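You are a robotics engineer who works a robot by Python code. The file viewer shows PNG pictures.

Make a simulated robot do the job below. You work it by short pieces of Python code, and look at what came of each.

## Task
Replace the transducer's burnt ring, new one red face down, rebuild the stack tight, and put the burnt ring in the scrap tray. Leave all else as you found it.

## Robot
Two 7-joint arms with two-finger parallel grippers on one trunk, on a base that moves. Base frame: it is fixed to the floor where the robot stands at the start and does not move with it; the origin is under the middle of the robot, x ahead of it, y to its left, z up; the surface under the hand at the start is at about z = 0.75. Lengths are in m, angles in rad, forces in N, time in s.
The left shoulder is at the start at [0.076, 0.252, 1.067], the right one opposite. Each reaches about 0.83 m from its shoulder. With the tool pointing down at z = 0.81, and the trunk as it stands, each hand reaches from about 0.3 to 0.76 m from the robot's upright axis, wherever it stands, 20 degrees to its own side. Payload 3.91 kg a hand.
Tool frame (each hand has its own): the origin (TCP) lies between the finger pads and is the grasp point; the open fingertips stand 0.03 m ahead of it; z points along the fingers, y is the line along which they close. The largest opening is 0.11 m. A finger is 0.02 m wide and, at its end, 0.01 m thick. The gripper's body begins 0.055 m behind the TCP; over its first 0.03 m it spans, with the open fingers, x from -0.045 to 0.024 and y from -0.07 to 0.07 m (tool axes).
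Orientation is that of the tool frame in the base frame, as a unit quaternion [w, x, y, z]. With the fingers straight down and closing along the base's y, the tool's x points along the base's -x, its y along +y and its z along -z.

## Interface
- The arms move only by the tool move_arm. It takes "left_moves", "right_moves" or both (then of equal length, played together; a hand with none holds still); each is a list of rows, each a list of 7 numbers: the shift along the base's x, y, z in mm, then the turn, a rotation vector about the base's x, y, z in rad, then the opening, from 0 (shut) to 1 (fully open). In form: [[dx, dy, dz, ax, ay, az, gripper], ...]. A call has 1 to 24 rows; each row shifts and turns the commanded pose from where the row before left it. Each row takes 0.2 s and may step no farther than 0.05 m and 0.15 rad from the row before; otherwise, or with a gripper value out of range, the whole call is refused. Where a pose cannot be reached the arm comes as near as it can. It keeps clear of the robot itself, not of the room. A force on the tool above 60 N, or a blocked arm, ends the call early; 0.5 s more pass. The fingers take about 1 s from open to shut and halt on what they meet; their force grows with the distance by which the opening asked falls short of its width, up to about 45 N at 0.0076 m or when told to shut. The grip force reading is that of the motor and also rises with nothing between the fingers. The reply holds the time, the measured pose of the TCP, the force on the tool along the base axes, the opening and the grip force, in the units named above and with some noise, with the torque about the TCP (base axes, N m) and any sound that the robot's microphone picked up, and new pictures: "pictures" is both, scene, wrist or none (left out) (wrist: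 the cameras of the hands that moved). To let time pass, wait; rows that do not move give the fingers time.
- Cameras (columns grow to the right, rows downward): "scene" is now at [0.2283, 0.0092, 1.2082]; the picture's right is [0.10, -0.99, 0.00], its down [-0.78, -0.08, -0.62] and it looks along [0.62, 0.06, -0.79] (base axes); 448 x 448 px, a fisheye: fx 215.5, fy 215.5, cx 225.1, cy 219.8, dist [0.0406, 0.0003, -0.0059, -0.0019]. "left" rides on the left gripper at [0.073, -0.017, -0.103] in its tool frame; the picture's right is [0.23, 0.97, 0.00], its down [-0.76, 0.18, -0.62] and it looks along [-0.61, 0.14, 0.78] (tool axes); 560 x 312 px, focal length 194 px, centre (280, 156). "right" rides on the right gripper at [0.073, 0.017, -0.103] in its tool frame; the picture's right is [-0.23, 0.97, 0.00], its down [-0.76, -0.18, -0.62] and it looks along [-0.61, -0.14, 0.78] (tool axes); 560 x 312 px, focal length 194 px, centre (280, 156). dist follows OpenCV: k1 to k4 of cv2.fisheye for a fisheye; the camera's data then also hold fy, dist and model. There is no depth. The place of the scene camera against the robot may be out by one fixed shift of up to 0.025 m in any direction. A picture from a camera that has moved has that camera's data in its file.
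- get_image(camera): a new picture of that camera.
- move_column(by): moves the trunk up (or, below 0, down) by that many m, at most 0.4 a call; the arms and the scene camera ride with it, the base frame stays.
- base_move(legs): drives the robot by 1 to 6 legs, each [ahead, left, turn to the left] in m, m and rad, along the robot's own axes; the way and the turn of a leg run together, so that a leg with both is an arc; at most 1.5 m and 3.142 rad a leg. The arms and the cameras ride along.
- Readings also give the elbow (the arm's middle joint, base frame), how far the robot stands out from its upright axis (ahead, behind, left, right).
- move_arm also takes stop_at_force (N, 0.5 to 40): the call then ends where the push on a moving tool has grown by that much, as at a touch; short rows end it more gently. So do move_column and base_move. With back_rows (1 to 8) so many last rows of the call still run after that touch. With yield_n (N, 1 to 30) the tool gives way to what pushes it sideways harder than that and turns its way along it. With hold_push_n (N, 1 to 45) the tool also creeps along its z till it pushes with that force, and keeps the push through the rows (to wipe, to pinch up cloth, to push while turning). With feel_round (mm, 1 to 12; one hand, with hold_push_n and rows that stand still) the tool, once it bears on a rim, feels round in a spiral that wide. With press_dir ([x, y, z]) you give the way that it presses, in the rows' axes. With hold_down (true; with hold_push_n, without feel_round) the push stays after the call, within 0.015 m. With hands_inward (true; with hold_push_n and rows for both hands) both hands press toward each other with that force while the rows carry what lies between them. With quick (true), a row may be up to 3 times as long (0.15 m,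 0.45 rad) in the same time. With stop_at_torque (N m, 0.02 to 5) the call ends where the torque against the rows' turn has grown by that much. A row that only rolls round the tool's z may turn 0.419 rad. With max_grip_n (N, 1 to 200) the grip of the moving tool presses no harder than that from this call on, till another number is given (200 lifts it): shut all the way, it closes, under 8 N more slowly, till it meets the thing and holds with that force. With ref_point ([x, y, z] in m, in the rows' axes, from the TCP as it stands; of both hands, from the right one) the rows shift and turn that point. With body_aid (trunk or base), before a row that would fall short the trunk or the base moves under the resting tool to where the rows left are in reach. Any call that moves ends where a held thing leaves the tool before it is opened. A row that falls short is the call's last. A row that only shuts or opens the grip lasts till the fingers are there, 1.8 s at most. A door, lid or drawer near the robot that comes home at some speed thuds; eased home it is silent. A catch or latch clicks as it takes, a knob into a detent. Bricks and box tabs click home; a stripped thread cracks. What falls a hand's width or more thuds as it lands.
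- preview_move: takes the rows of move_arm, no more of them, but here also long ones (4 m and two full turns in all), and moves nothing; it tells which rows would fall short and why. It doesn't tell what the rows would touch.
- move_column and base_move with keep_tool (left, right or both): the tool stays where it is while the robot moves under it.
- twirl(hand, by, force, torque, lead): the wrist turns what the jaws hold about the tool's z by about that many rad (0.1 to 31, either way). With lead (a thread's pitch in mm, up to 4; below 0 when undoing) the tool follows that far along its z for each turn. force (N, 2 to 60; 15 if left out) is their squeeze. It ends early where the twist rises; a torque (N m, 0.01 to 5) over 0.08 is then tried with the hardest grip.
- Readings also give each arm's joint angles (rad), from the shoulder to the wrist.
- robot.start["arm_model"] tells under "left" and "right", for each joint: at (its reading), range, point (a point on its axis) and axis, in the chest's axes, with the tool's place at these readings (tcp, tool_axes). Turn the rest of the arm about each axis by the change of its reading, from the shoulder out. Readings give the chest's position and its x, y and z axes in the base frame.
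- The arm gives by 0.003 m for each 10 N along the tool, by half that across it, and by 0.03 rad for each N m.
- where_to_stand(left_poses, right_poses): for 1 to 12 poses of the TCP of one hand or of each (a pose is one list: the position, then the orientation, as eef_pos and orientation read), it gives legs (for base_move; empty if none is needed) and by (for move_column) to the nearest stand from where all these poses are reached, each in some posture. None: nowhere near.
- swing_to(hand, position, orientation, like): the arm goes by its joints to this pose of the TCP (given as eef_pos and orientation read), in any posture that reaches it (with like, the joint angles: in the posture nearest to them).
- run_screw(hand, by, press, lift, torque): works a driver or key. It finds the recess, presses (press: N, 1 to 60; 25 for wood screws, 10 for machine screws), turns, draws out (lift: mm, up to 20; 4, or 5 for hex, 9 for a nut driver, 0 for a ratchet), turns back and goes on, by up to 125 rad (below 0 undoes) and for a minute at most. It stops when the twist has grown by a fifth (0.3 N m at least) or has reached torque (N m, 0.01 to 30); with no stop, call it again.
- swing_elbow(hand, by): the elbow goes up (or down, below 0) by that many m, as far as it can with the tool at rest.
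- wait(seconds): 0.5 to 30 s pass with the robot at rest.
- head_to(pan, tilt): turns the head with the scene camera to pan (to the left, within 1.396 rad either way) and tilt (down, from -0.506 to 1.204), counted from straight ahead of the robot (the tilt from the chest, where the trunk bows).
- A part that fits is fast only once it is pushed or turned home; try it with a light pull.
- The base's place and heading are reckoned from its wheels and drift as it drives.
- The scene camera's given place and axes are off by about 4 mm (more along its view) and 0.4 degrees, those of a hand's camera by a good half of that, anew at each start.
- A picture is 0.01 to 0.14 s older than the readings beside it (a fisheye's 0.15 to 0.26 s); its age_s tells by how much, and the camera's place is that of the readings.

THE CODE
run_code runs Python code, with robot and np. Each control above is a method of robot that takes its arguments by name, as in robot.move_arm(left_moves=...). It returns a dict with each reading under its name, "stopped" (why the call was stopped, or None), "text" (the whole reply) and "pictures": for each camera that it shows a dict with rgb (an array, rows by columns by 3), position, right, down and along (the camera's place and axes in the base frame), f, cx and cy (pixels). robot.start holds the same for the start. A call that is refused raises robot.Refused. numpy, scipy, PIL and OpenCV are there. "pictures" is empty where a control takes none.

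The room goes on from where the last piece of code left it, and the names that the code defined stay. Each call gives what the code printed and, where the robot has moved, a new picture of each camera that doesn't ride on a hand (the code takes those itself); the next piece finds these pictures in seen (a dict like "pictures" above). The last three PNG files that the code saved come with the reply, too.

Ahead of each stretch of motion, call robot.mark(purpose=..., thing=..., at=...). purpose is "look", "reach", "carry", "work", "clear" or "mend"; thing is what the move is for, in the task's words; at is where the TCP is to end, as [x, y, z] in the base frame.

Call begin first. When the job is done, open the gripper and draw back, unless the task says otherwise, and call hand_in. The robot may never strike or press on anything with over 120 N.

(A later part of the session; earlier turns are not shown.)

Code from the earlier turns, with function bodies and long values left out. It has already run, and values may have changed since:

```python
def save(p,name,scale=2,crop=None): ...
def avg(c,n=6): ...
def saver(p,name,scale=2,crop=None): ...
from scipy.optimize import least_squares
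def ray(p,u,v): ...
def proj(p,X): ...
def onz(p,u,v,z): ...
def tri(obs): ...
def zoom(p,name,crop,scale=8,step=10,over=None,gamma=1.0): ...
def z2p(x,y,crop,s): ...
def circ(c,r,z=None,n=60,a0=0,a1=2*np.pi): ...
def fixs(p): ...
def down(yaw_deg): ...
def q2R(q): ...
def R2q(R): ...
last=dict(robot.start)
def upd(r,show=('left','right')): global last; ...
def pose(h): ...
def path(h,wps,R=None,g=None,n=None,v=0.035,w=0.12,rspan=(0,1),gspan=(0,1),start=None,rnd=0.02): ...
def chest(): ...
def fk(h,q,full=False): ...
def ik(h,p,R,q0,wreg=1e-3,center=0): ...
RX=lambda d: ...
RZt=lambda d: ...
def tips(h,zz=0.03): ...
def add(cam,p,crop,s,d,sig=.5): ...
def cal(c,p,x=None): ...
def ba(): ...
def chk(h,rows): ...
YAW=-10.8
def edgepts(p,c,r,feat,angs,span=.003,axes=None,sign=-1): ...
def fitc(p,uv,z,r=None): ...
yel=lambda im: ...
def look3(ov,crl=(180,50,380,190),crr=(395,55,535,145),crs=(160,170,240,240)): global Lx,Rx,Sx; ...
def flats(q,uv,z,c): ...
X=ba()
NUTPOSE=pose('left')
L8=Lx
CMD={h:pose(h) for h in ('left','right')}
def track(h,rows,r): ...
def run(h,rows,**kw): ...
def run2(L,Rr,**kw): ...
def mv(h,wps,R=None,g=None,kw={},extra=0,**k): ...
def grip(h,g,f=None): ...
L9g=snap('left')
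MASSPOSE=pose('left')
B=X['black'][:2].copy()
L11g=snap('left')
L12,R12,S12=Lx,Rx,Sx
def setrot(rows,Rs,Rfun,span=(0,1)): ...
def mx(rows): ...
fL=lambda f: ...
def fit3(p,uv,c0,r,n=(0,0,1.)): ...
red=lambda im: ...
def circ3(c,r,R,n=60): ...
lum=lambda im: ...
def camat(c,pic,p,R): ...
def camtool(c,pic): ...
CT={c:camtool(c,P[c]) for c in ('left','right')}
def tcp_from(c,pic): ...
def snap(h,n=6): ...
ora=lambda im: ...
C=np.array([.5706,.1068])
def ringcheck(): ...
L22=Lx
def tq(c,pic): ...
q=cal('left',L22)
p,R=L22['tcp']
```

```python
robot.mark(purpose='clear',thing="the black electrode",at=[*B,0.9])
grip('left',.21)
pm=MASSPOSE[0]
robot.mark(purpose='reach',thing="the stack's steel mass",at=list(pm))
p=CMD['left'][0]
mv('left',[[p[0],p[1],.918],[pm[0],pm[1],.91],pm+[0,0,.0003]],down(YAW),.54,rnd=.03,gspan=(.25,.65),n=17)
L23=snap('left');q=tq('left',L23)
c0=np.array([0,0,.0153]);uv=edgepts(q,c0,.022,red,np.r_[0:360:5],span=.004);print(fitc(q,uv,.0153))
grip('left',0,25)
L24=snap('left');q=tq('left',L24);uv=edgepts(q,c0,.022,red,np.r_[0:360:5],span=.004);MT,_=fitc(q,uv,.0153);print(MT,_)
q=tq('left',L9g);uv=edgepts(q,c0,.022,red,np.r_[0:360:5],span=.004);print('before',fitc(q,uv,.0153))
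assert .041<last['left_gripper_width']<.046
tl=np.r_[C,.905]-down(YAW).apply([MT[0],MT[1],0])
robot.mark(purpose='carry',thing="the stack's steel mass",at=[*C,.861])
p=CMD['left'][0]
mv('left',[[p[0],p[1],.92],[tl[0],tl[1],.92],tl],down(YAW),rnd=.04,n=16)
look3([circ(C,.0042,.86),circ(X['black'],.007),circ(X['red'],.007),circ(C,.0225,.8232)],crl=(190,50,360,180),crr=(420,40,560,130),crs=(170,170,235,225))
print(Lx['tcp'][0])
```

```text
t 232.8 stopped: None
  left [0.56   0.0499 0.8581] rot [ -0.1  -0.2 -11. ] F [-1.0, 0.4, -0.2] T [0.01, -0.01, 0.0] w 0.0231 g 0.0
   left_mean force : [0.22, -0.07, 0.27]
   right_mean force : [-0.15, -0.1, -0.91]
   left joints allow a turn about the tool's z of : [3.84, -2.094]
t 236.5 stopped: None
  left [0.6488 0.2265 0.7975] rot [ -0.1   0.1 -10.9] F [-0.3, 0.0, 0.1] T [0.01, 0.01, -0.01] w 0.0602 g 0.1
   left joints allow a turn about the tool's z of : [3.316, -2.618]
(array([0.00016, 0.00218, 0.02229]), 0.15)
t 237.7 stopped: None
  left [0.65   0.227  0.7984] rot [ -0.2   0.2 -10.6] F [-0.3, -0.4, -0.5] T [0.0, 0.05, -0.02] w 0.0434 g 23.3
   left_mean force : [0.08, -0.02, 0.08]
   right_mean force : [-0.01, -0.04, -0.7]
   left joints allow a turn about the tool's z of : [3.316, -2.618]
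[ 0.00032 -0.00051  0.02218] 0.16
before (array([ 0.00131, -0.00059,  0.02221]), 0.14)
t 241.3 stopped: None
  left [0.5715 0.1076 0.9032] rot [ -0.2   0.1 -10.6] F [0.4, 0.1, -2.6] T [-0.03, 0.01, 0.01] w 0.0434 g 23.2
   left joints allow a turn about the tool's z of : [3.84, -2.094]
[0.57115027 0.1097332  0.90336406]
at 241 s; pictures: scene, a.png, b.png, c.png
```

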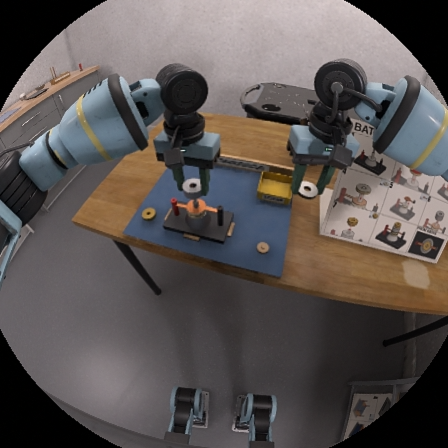

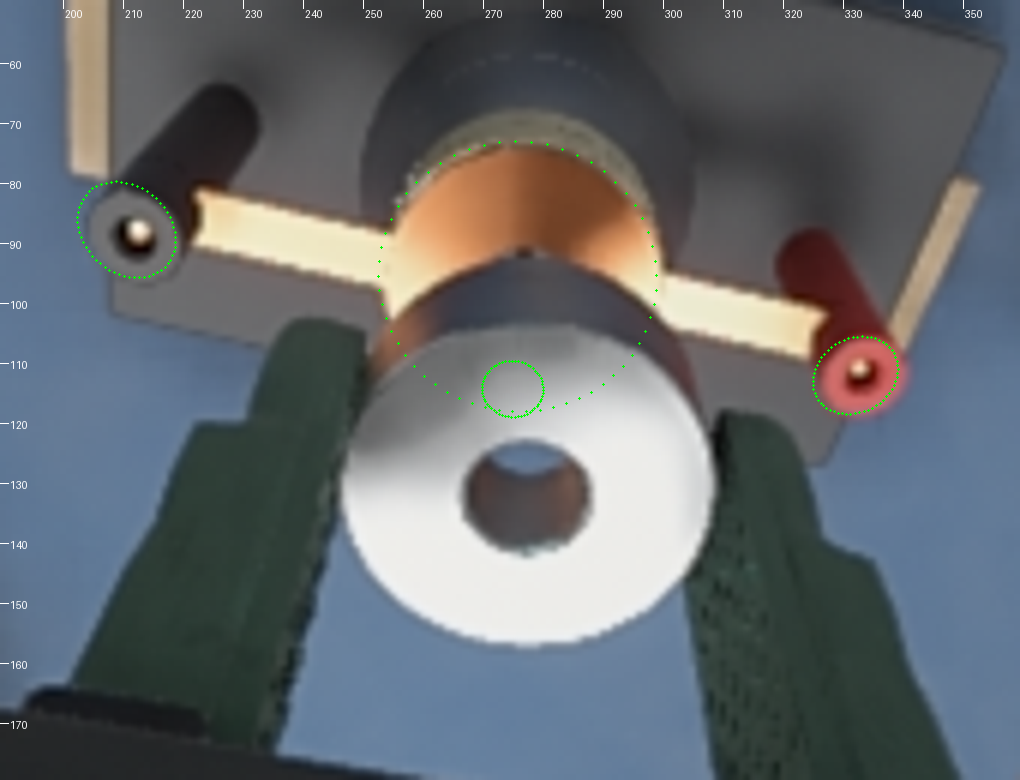

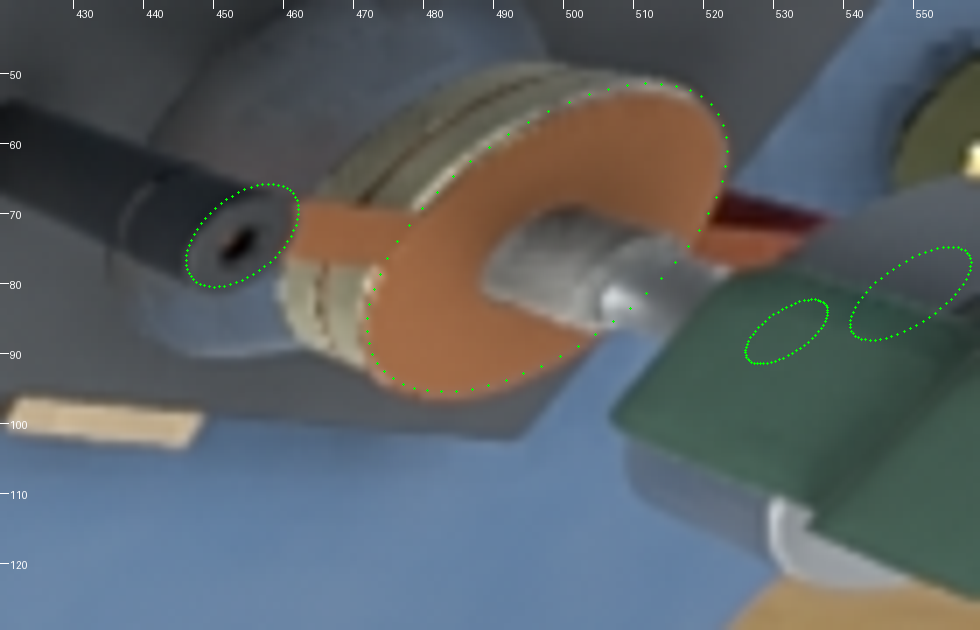

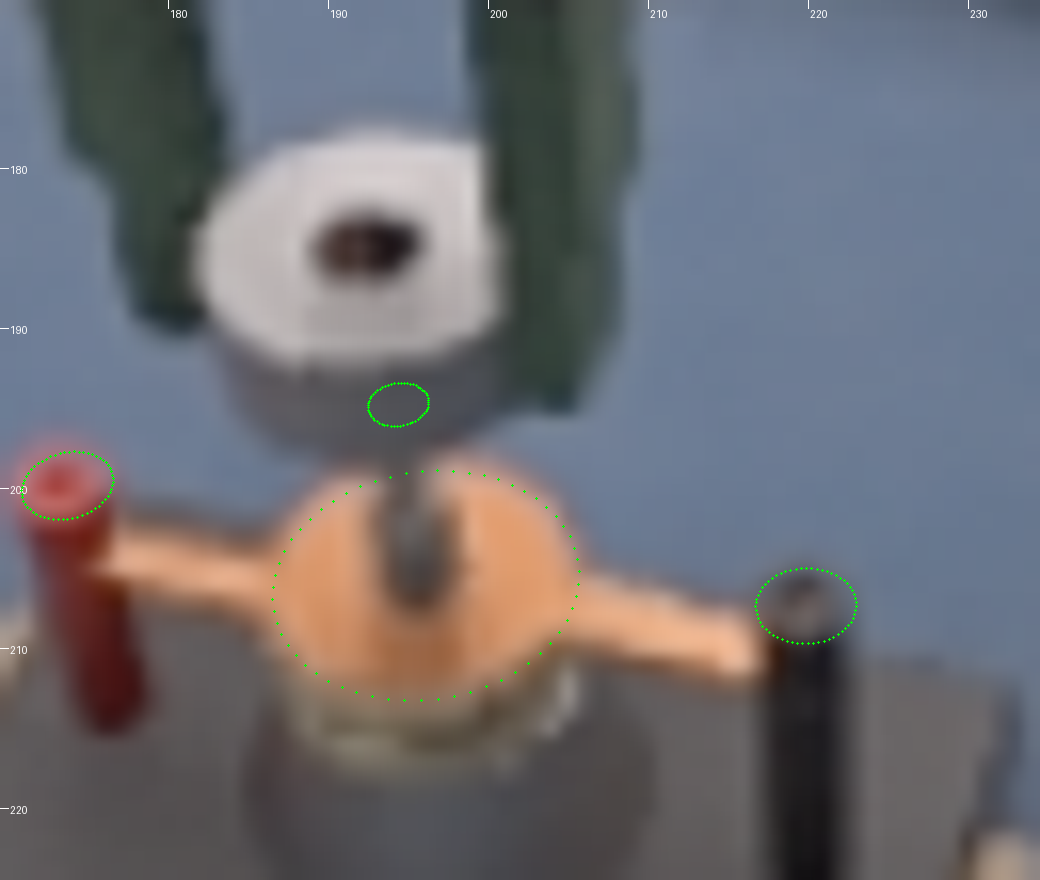

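```python
def pnp(c,pic,crop,s,d):
    q=cal(c,pic);Y=np.array([X[k] for k in d]);uv=np.array([z2p(*d[k],crop,s) for k in d])
    r=least_squares(lambda t:(proj(q,Y-t)-uv).ravel(),np.zeros(3),x_scale=1e-3);print('shift',(r.x*1000).round(2),r.fun.round(1))
    return pic['tcp'][0]+r.x,pic['tcp'][1]
p,R=pnp('left',Lx,(190,50),6,dict(black=(135,234),red=(861,376),plateFL=(1004,48),plateBL=(824,466),plateBR=(109,313)))
hb=p+R.apply([MT[0],MT[1],.038]);d=(C-hb[:2])*1000;print(p,hb,d)
assert np.abs(d).max()<2.5
robot.mark(purpose='carry',thing="the stack's steel mass",at=[*C,.861])
r=run('left',[[float(d[0]),float(d[1]),-1.5,0,0,0,0.]]+[[0,0,-x,0,0,0,0.] for x in (2,2,3,4,4,4,2.5,1.5,1.5,1.5,2,3,3,2.5,2,1.5,1,1,1,1,1,1)],stop_at_force=4)
look3([circ(C,.0042,.86),circ(X['black'],.007),circ(X['red'],.007),circ(C,.022,.8457)],crl=(190,50,360,180),crr=(420,40,560,130),crs=(170,170,235,225))
```

```text
shift [ 0.04 -1.19  0.22] [ 0.1 -0.6  0.2  0.   0.1  1.1 -0.1 -0.1 -0.5 -0.4]
[0.57118993 0.10853913 0.9035879 ] [0.57066432 0.10805092 0.8655899 ] [-0.06431539 -1.25091501]
t 244.5 stopped: stopped in row 14 (left hand): the force on the tool changed by as much as was asked; the commanded pose now lies on the row's line, as far along as the tool got
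  left [0.5709 0.1058 0.8758] rot [ -0.2   0.1 -10.6] F [-0.4, -0.5, -1.2] T [-0.01, 0.05, -0.03] w 0.0434 g 23.3
   left joints allow a turn about the tool's z of : [3.84, -2.094]
   stopped in row 14 (left hand) : the force on the tool changed by as much as was asked; the commanded pose now lies on the row's line, as far along as the tool got
at 245 s; pictures: scene, a.png, b.png, c.png
```

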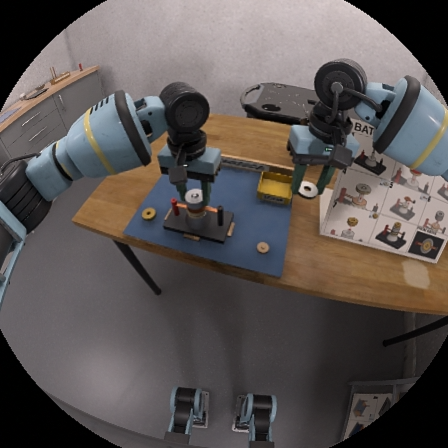

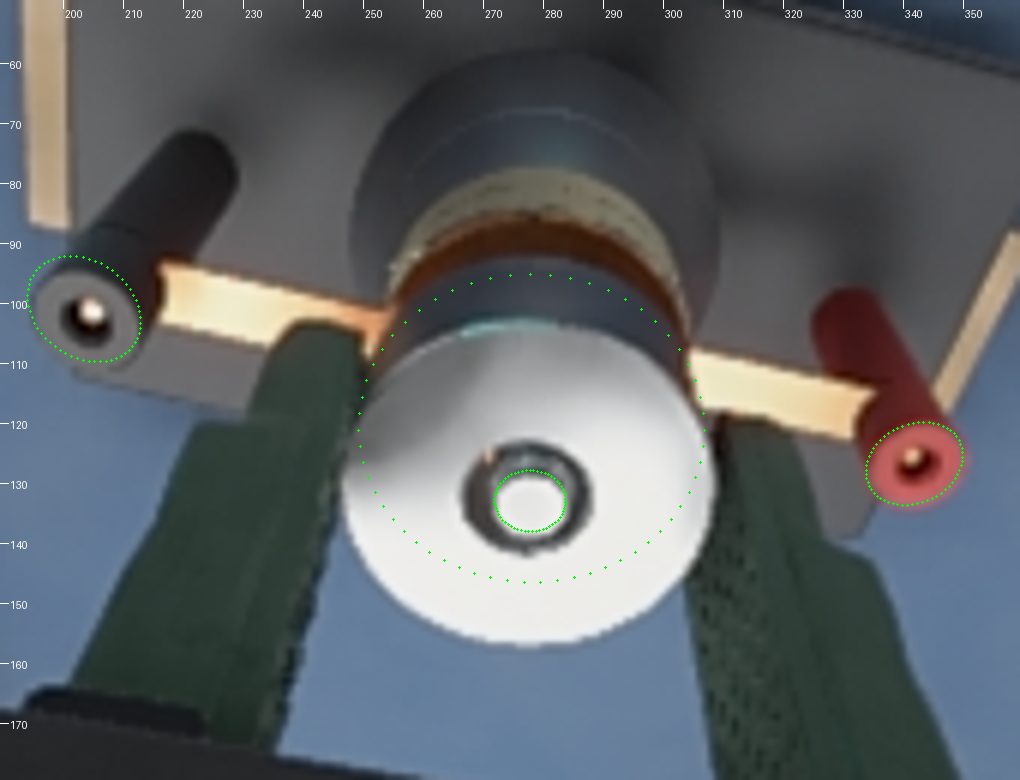

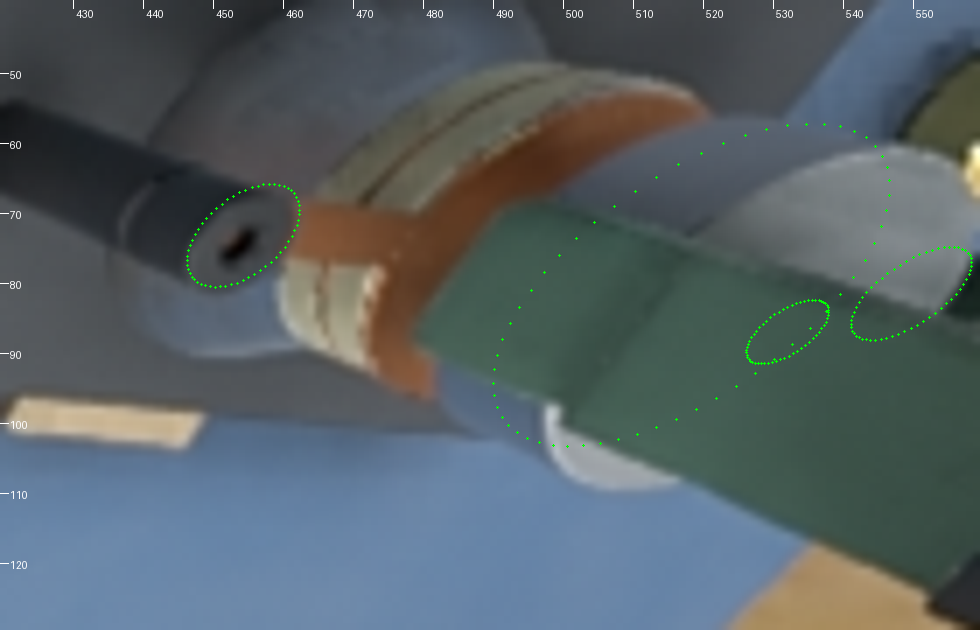

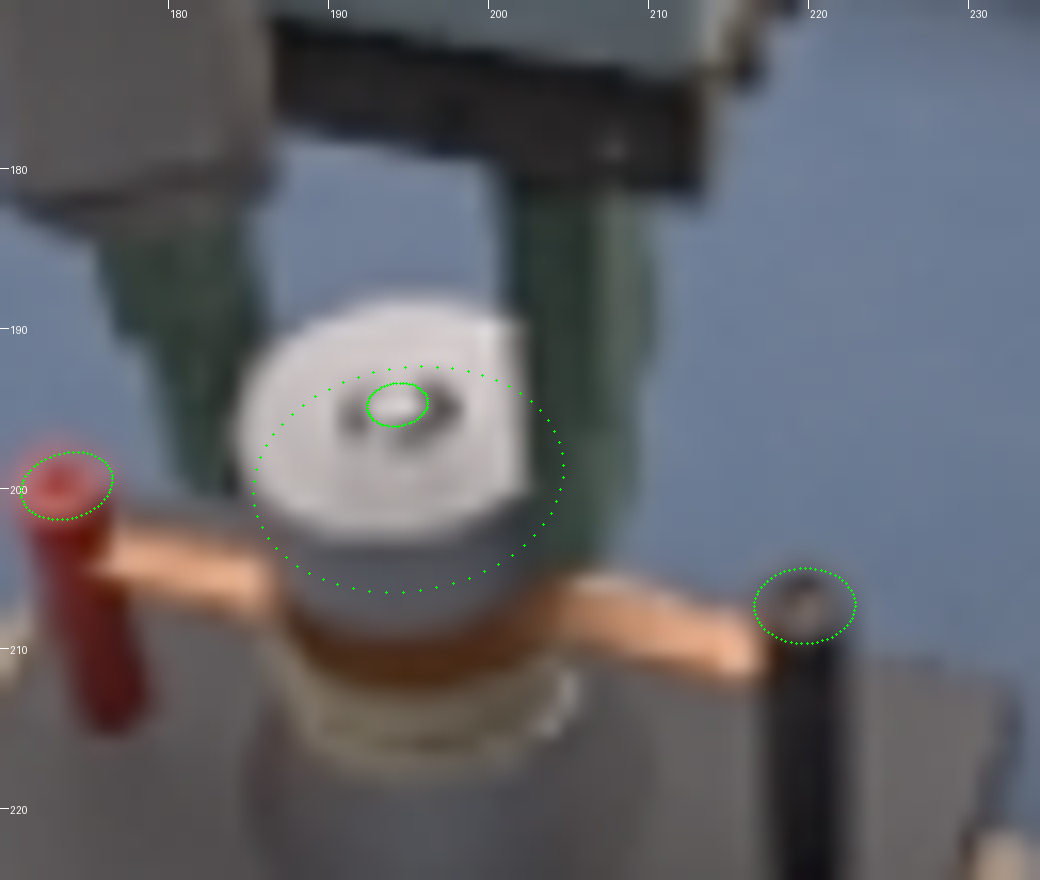

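```python
q=cal('left',Lx);a=onz(q,*z2p(532,505,(190,50),6),.8605);b=onz(q,*z2p(527,497,(190,50),6),.8605);d=(a-b)*1000;print(d)
r=run('left',[[float(d[0])*.8,float(d[1]),.3,0,0,0,0.]]+[[0,0,-x,0,0,0,0.] for x in (.5,1,1,1,1.5,2,2,2,1.5,1,1,1,1,1,1)],stop_at_force=4)
look3([circ(C,.0042,.86),circ(X['black'],.007),circ(X['red'],.007),circ(C,.022,.8457)],crl=(230,80,330,170),crr=(420,40,560,130),crs=(170,170,235,225))
```

```text
[1.0659528  0.63748714 0.        ]
t 246.1 stopped: stopped in row 6 (left hand): the force on the tool changed by as much as was asked; the commanded pose now lies on the row's line, as far along as the tool got
  left [0.5714 0.1059 0.8762] rot [ -0.2   0.1 -10.6] F [-0.4, -0.6, -1.7] T [0.0, 0.03, 0.02] w 0.0434 g 23.0
   left joints allow a turn about the tool's z of : [3.84, -2.094]
   stopped in row 6 (left hand) : the force on the tool changed by as much as was asked; the commanded pose now lies on the row's line, as far along as the tool got
at 246 s; pictures: scene, a.png, b.png, c.png
```

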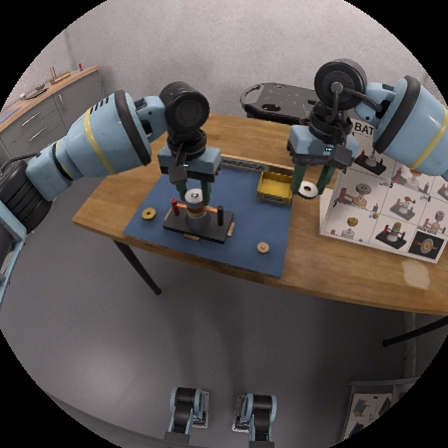

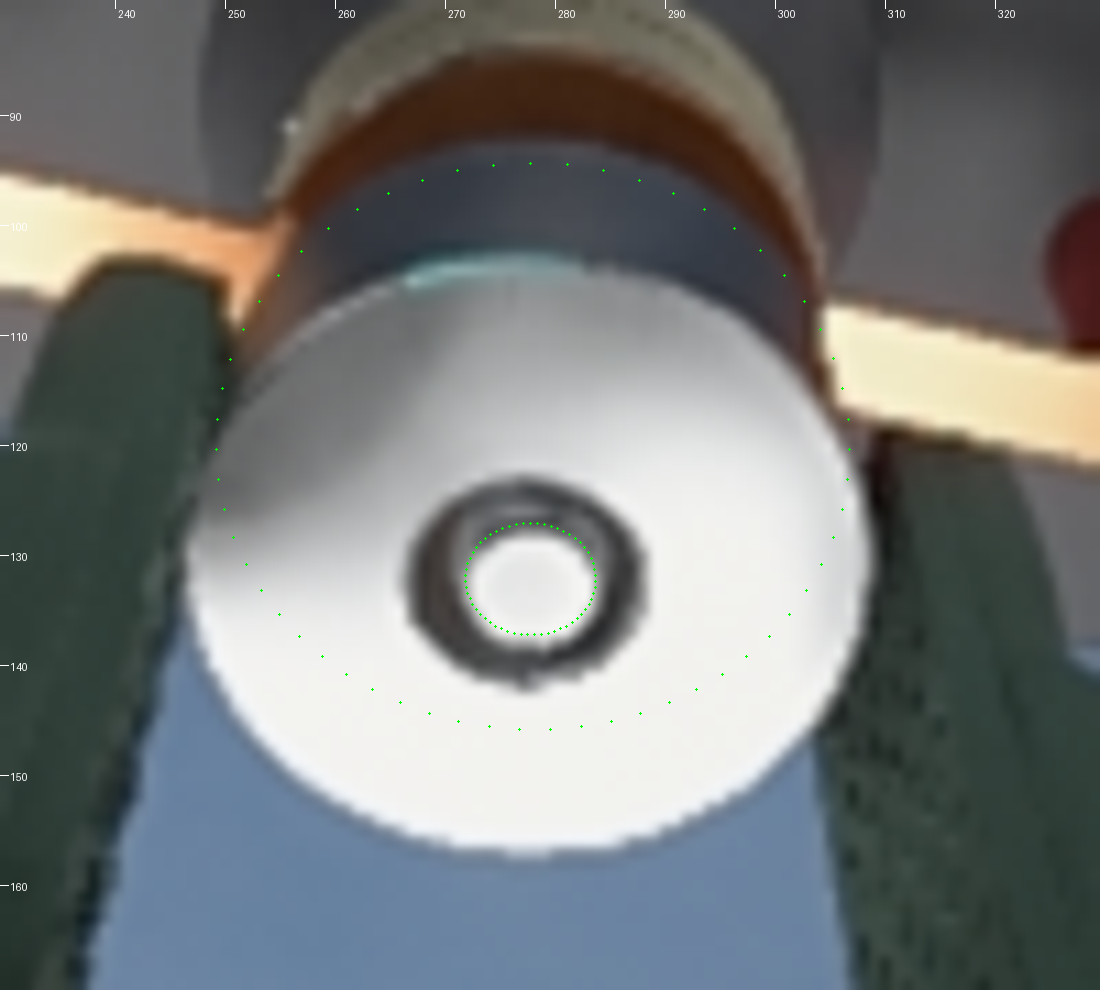

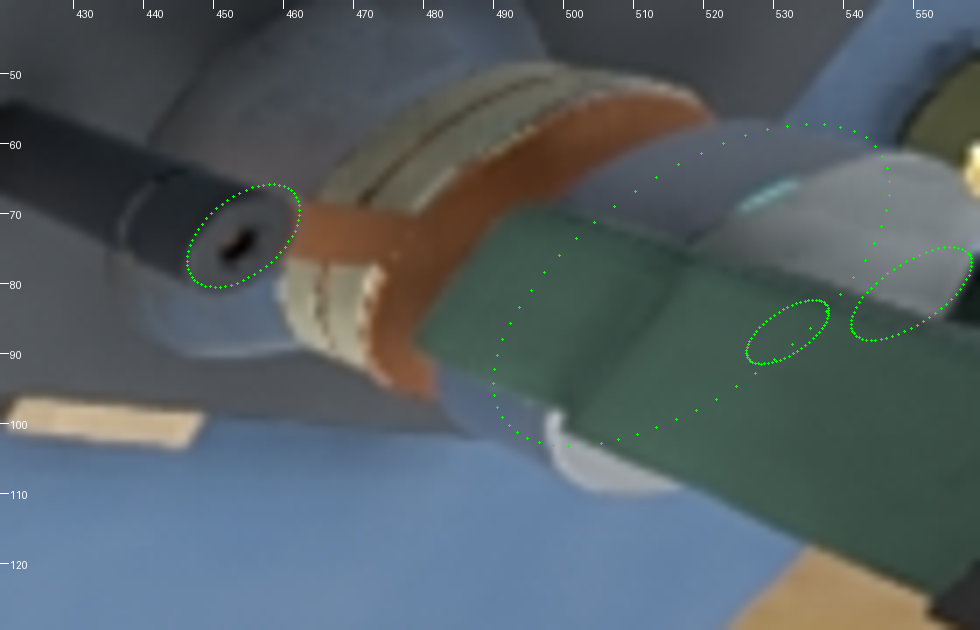

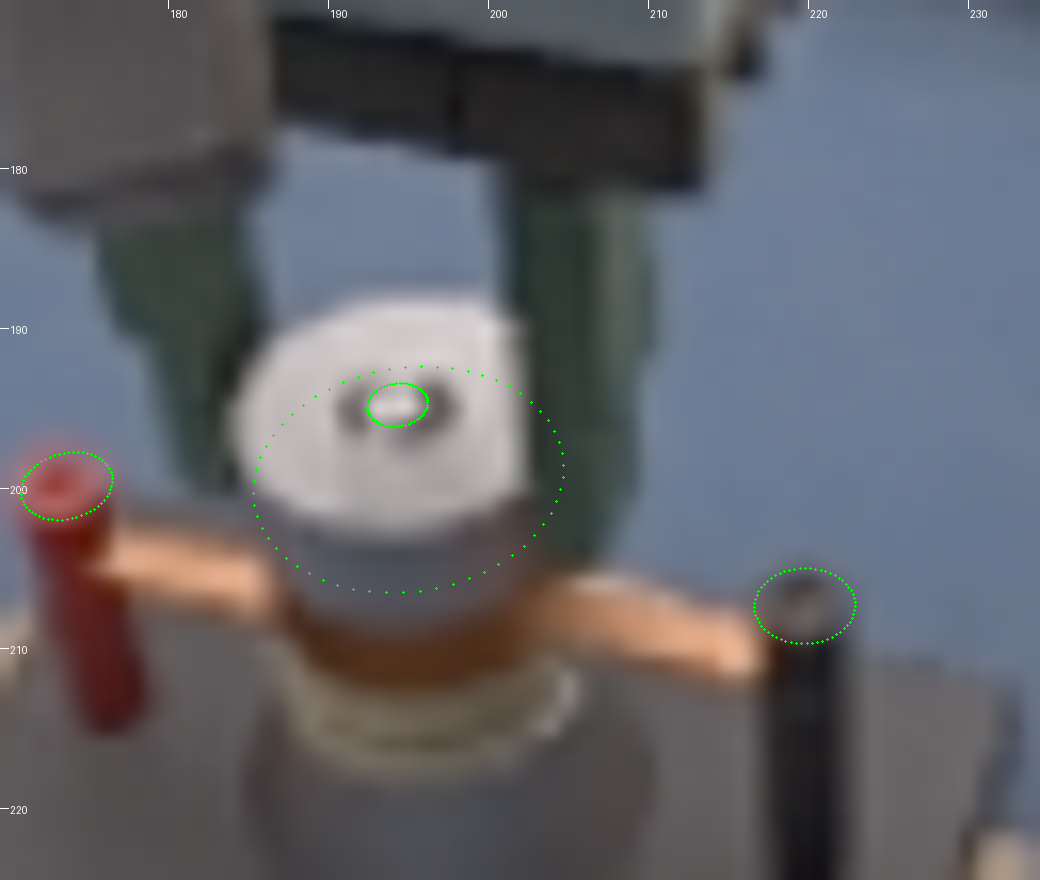

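```python
robot.mark(purpose='work',thing="the stack's steel mass",at=[*C,.861])
r=run('left',[[0,0,0,0,0,0,0.]]*6,hold_push_n=5,feel_round=2)
CMD['left']=pose('left')
look3([circ(C,.0042,.86),circ(X['black'],.007),circ(X['red'],.007),circ(C,.022,.8457)],crl=(190,50,360,180),crr=(420,40,560,130),crs=(170,170,235,225))
```

```text
t 250.0 stopped: stopped in row 6 (left hand): it sank and bears again, or is held from two sides; the commanded pose is now the measured one
  left [0.5694 0.1063 0.8607] rot [ -0.2   0.2 -10.6] F [0.2, 0.0, -3.0] T [0.02, 0.0, -0.02] w 0.0434 g 23.3
   left_mean force : [-1.5, -0.02, 0.56]
   right_mean force : [0.18, 0.03, -0.81]
   left joints allow a turn about the tool's z of : [3.84, -2.269]
   the left tool went since the first touch : [-0.0007, 0.0005, -0.0139]
   stopped in row 6 (left hand) : it sank and bears again, or is held from two sides; the commanded pose is now the measured one
at 250 s; pictures: scene, a.png, b.png, c.png
```

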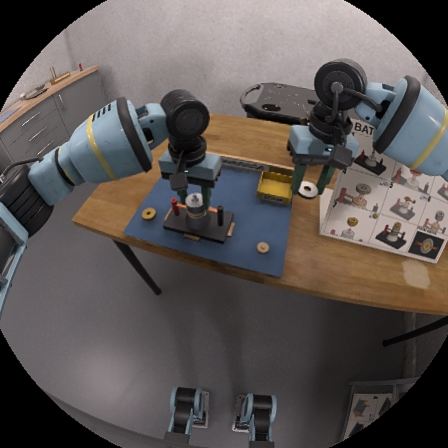

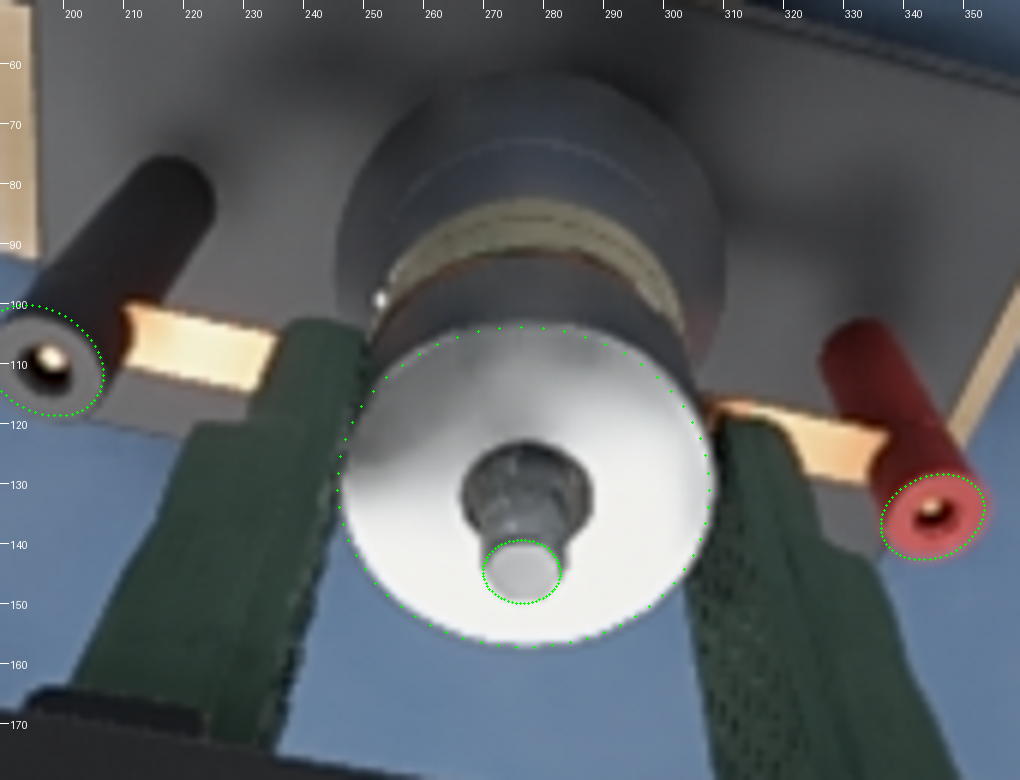

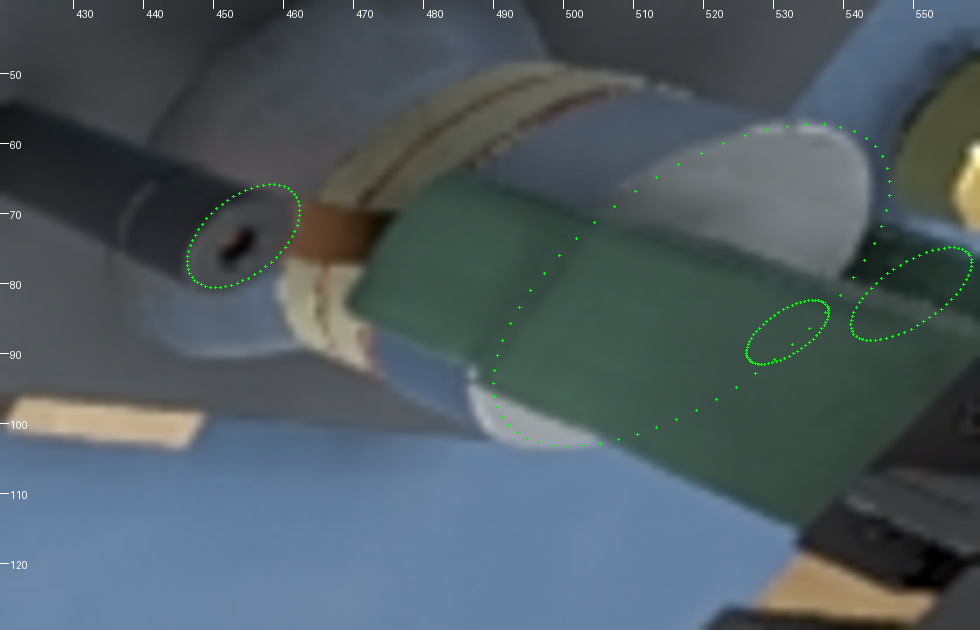

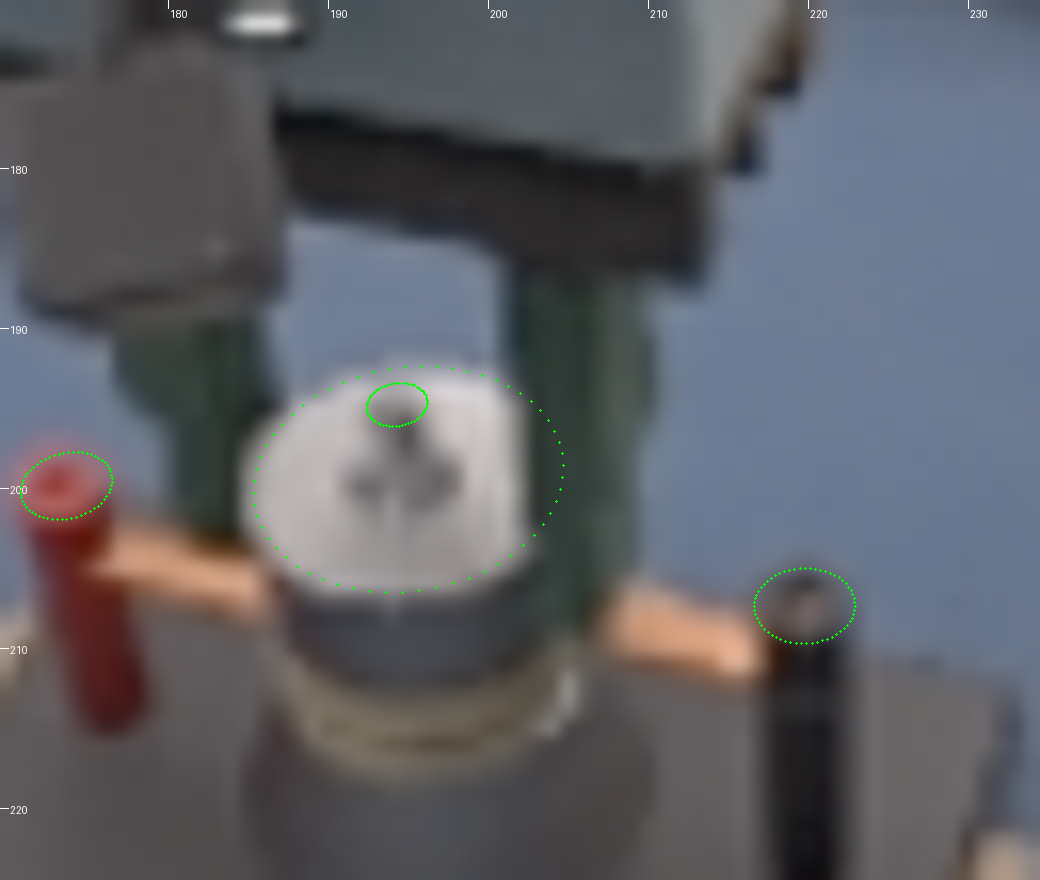

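```python
robot.mark(purpose='clear',thing="the stack's steel mass",at=[*C,0.9])
grip('left',.5)
pn=NUTPOSE[0]+[0,0,-.003]
robot.mark(purpose='reach',thing="the transducer's nut",at=list(pn))
p=CMD['left'][0]
mv('left',[[p[0],p[1],.912],[pn[0],pn[1],.905],pn],down(-11.1),.47,rnd=.028,n=15)
R25=snap('right')
grip('left',0,25)
assert .035<last['left_gripper_width']<.039
L25=snap('left');q=tq('left',L25);c0=np.array([0,0,.021]);uv=edgepts(q,c0,.0187,red,np.r_[0:360:4],span=.004);NT,_=fitc(q,uv,.021);print(NT,_,fit3(q,uv,c0,.0187))
q=tq('left',L8);c0=np.array([0,0,.024]);uv=edgepts(q,c0,.0187,red,np.r_[0:360:4],span=.004);print('before',fitc(q,uv,.024),fit3(q,uv,c0,.0187))
tl=np.r_[C,.902]-down(YAW).apply([NT[0],NT[1],0])
robot.mark(purpose='carry',thing="the transducer's nut",at=[*C,.892])
p=CMD['left'][0]
mv('left',[[p[0],p[1],.917],[tl[0],tl[1],.917],tl],down(YAW),rnd=.04,n=16)
look3([circ(C,.0042,.86),circ(X['black'],.007),circ(X['red'],.007),circ(C,.022,.8457)],crl=(190,50,360,180),crr=(420,40,560,130),crs=(170,170,235,225))
print(Lx['tcp'][0])
```

```text
t 250.5 stopped: None
  left [0.5696 0.1064 0.8608] rot [ -0.2   0.2 -10.6] F [-0.5, 0.6, 0.4] T [-0.01, 0.01, 0.02] w 0.055 g 0.1
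   left_mean force : [-0.24, -0.01, -0.62]
   right_mean force : [-0.05, -0.05, -0.8]
   left joints allow a turn about the tool's z of : [3.84, -2.269]
t 253.8 stopped: None
  left [0.5779 0.241  0.7969] rot [ -0.1   0.1 -10.9] F [-0.3, -0.4, -0.2] T [0.0, 0.01, -0.01] w 0.0524 g 0.0
   left joints allow a turn about the tool's z of : [3.491, -2.443]
t 255.0 stopped: None
  left [0.5779 0.2407 0.797 ] rot [ -0.1   0.1 -10.9] F [0.0, -0.2, 0.1] T [0.03, 0.02, 0.02] w 0.0364 g 21.5
   left_mean force : [-0.05, 0.08, -0.04]
   right_mean force : [0.05, 0.03, -0.91]
   left joints allow a turn about the tool's z of : [3.491, -2.443]
[ 8.200e-04 -7.000e-05  1.888e-02] 0.24 (array([ 0.00154, -0.00023,  0.01976]), 0.24)
before (array([-0.00014, -0.00021,  0.01861]), 0.24) (array([-0.00049, -0.00014,  0.0246 ]), 0.25)
t 258.6 stopped: None
  left [0.5708 0.1074 0.9027] rot [  0.   -0.3 -10.8] F [-0.6, -0.2, -1.2] T [0.01, 0.01, 0.01] w 0.0364 g 21.2
   left joints allow a turn about the tool's z of : [3.84, -2.094]
[0.57047786 0.10857817 0.90258443]
at 259 s; pictures: scene, a.png, b.png, c.png
```

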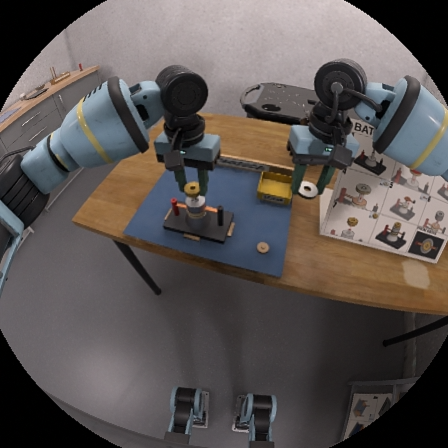

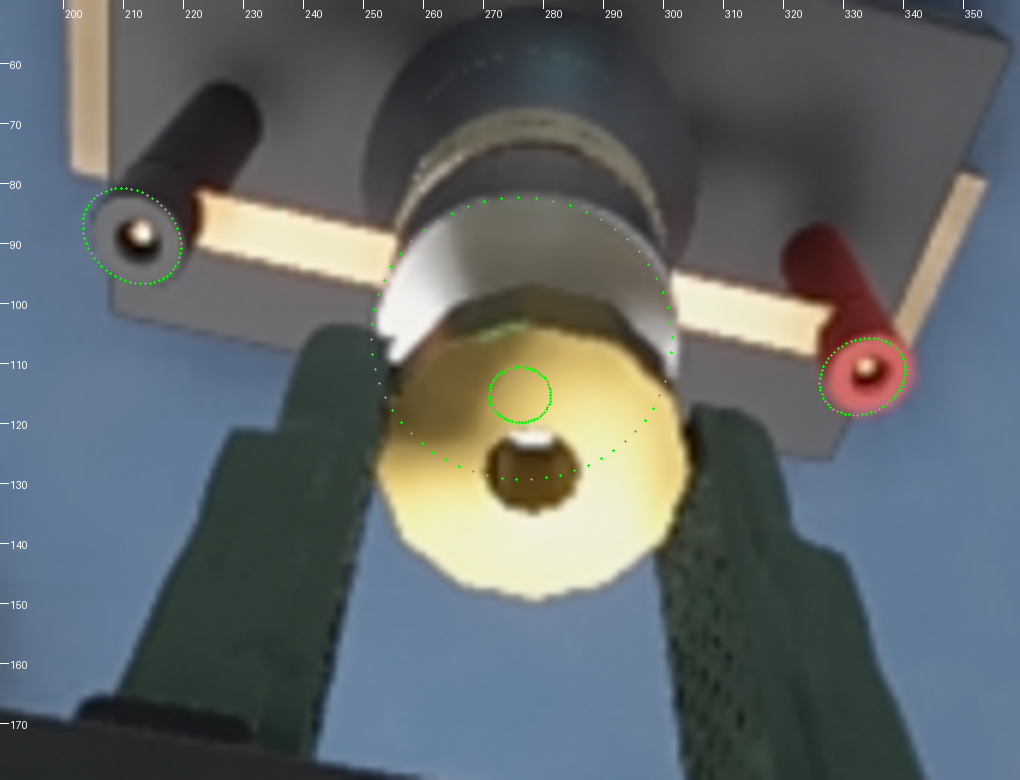

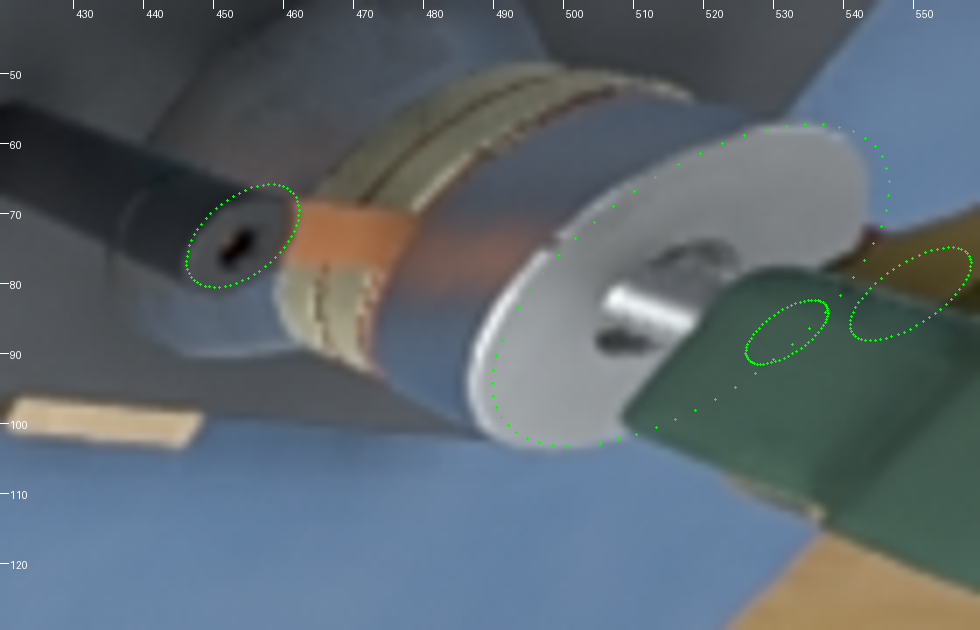

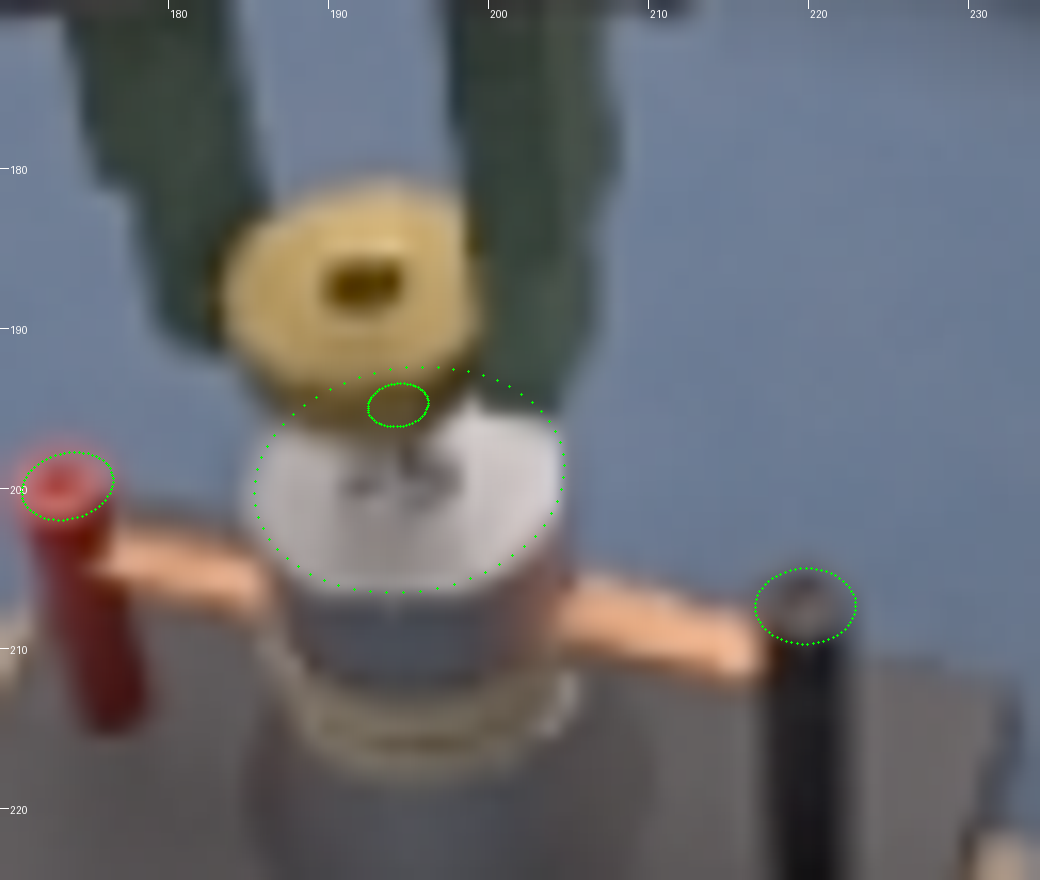

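```python
p,R=pnp('left',Lx,(190,50),6,dict(black=(138,236),red=(867,374),plateFL=(1011,43),plateBL=(830,461),plateBR=(109,312)))
hb=p+R.apply([.0011,-.0002,.0365]);d=(C-hb[:2])*1000;print(p,hb,d)
assert np.abs(d).max()<2.5
robot.mark(purpose='carry',thing="the transducer's nut",at=[*C,.891])
r=run('left',[[float(d[0]),float(d[1]),-1,0,0,0,0.]]+[[0,0,-1,0,0,0,0.]]*17,stop_at_force=3)
look3([circ(C,.0042,.86),circ(X['black'],.007),circ(X['red'],.007),circ(C,.022,.8445)],crl=(190,50,360,180),crr=None,crs=(170,170,235,225))
zoom(cal('right',R25),'b.png',(420,40,560,130),7,over=[circ(C,.0042,.86),circ(X['black'],.007),circ(X['red'],.007),circ(C,.022,.8445)])
```

```text
shift [ 0.73 -0.92  0.03] [-0.  -0.6  0.3 -0.   0.   0.8 -0.2  0.1 -0.2 -0.2]
[0.57120584 0.10765414 0.90261906] [0.57022426 0.10770425 0.86611517] [ 0.37574043 -0.90424619]
t 261.3 stopped: stopped in row 11 (left hand): the force on the tool changed by as much as was asked; the commanded pose now lies on the row's line, as far along as the tool got
  left [0.5707 0.1061 0.8958] rot [  0.   -0.5 -10.8] F [2.2, -0.4, -1.5] T [-0.01, -0.08, 0.03] w 0.0364 g 21.9
   left joints allow a turn about the tool's z of : [3.84, -2.094]
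   stopped in row 11 (left hand) : the force on the tool changed by as much as was asked; the commanded pose now lies on the row's line, as far along as the tool got
at 261 s; pictures: scene, a.png, c.png, b.png
```

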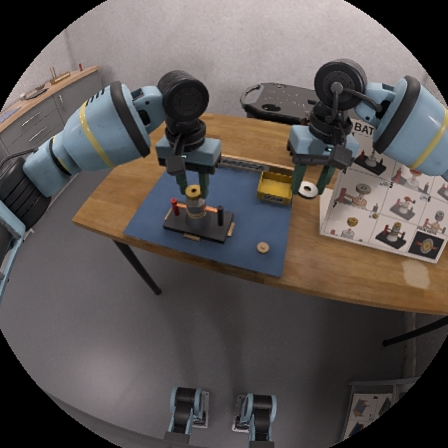

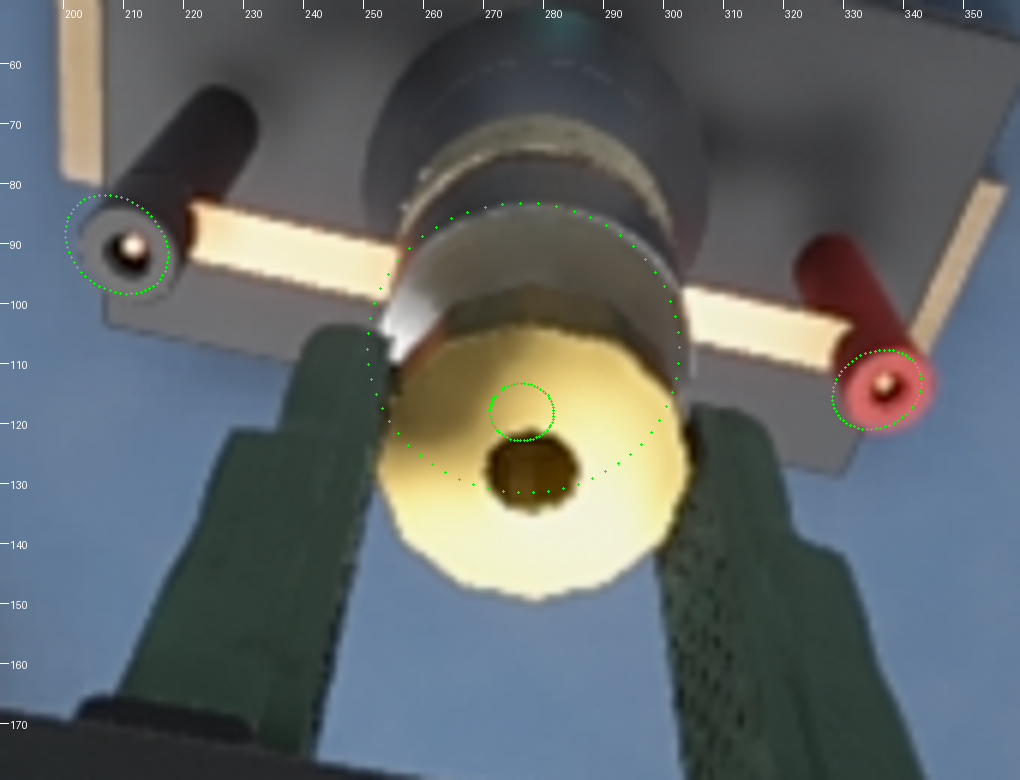

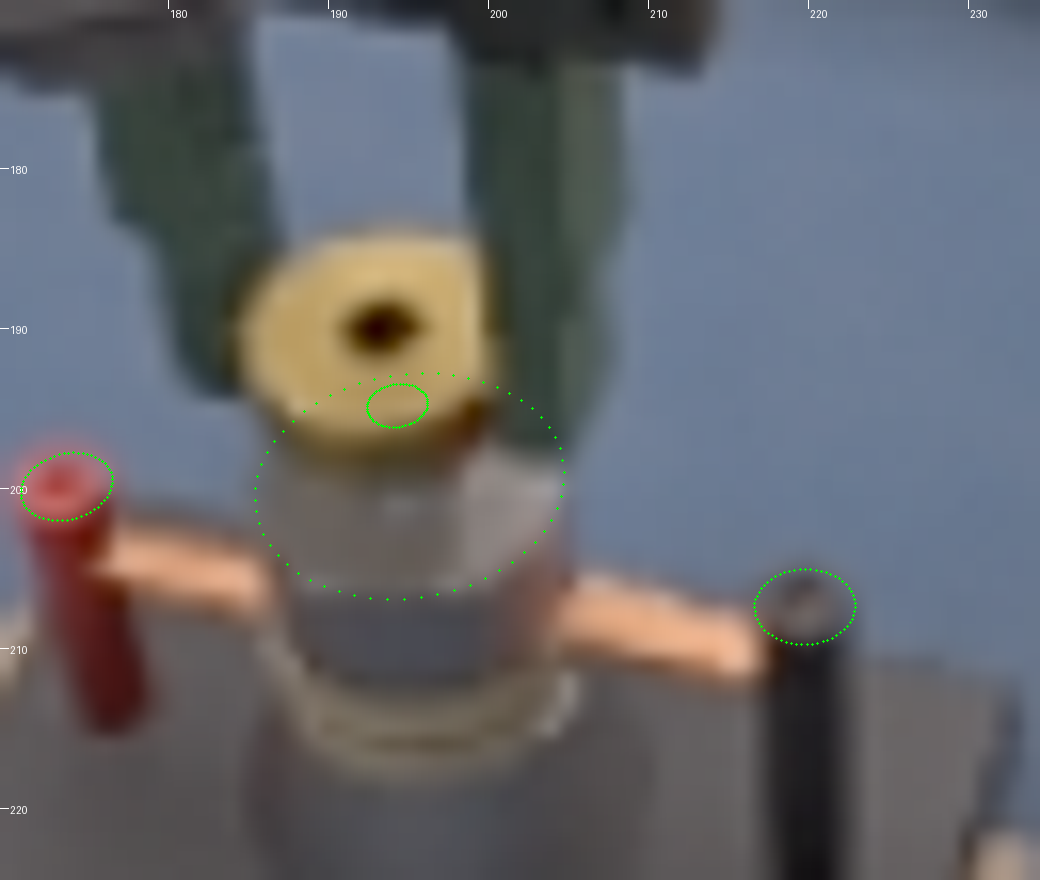

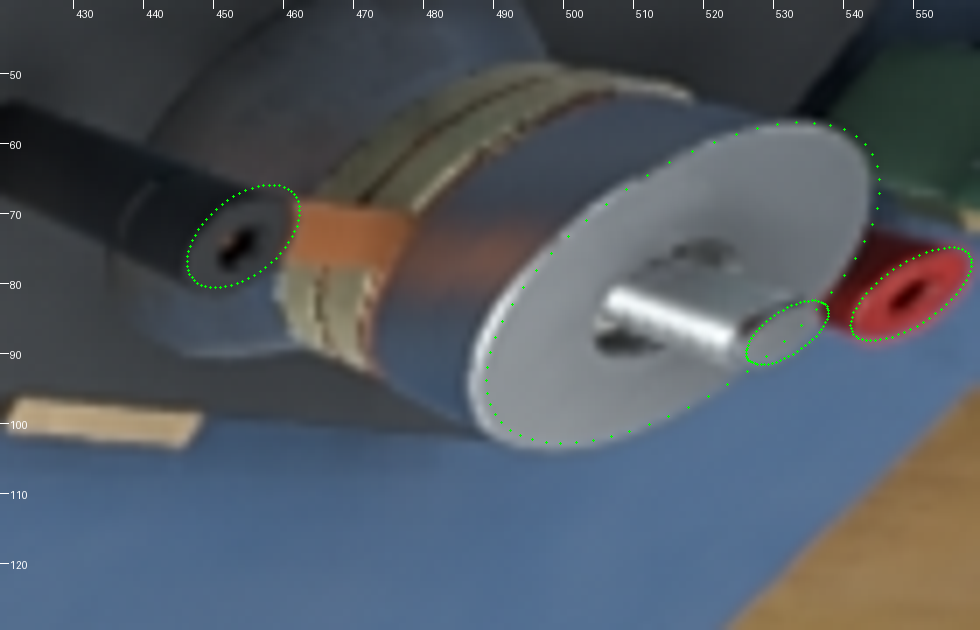

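```python
p,R=pnp('left',Lx,(190,50),6,dict(black=(127,251),red=(884,389),plateBL=(842,476),plateBR=(103,322)))
hb=p+R.apply([.0011,-.0002,.0365]);print(p,hb,(C-hb[:2])*1000)
robot.mark(purpose='work',thing="the transducer's nut",at=[*C,.891])
r=run('left',[[0,0,0,0,0,0,0.]]*6,hold_push_n=5,feel_round=2)
CMD['left']=pose('left')
look3([circ(C,.0042,.86),circ(X['black'],.007),circ(X['red'],.007),circ(C,.0187,.8703)],crl=(190,50,360,180),crr=(420,40,560,130),crs=(170,170,235,225))
```

```text
shift [-0.39 -1.49  0.34] [ 0.3 -0.5  0.2  0.5 -0.4  0.  -0.3 -0. ]
[0.57141132 0.10684773 0.8951329 ] [0.5705795  0.10686514 0.85862526] [ 0.02049834 -0.06513847]
t 267.4 stopped: stopped in row 6 (left hand): it sank and bears again, or is held from two sides; the commanded pose is now the measured one
  left [0.573  0.1057 0.8868] rot [  0.2   0.7 -11. ] F [0.3, 2.2, 1.3] T [-0.04, 0.0, -0.03] w 0.0364 g 22.0
   left_mean force : [0.82, -0.12, 2.77]
   right_mean force : [0.01, -0.02, -0.93]
   left joints allow a turn about the tool's z of : [3.84, -2.094]
   the left tool went since the first touch : [0.0011, -0.0002, -0.0024]
   stopped in row 6 (left hand) : it sank and bears again, or is held from two sides; the commanded pose is now the measured one
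at 267 s; pictures: scene, a.png, b.png, c.png
```

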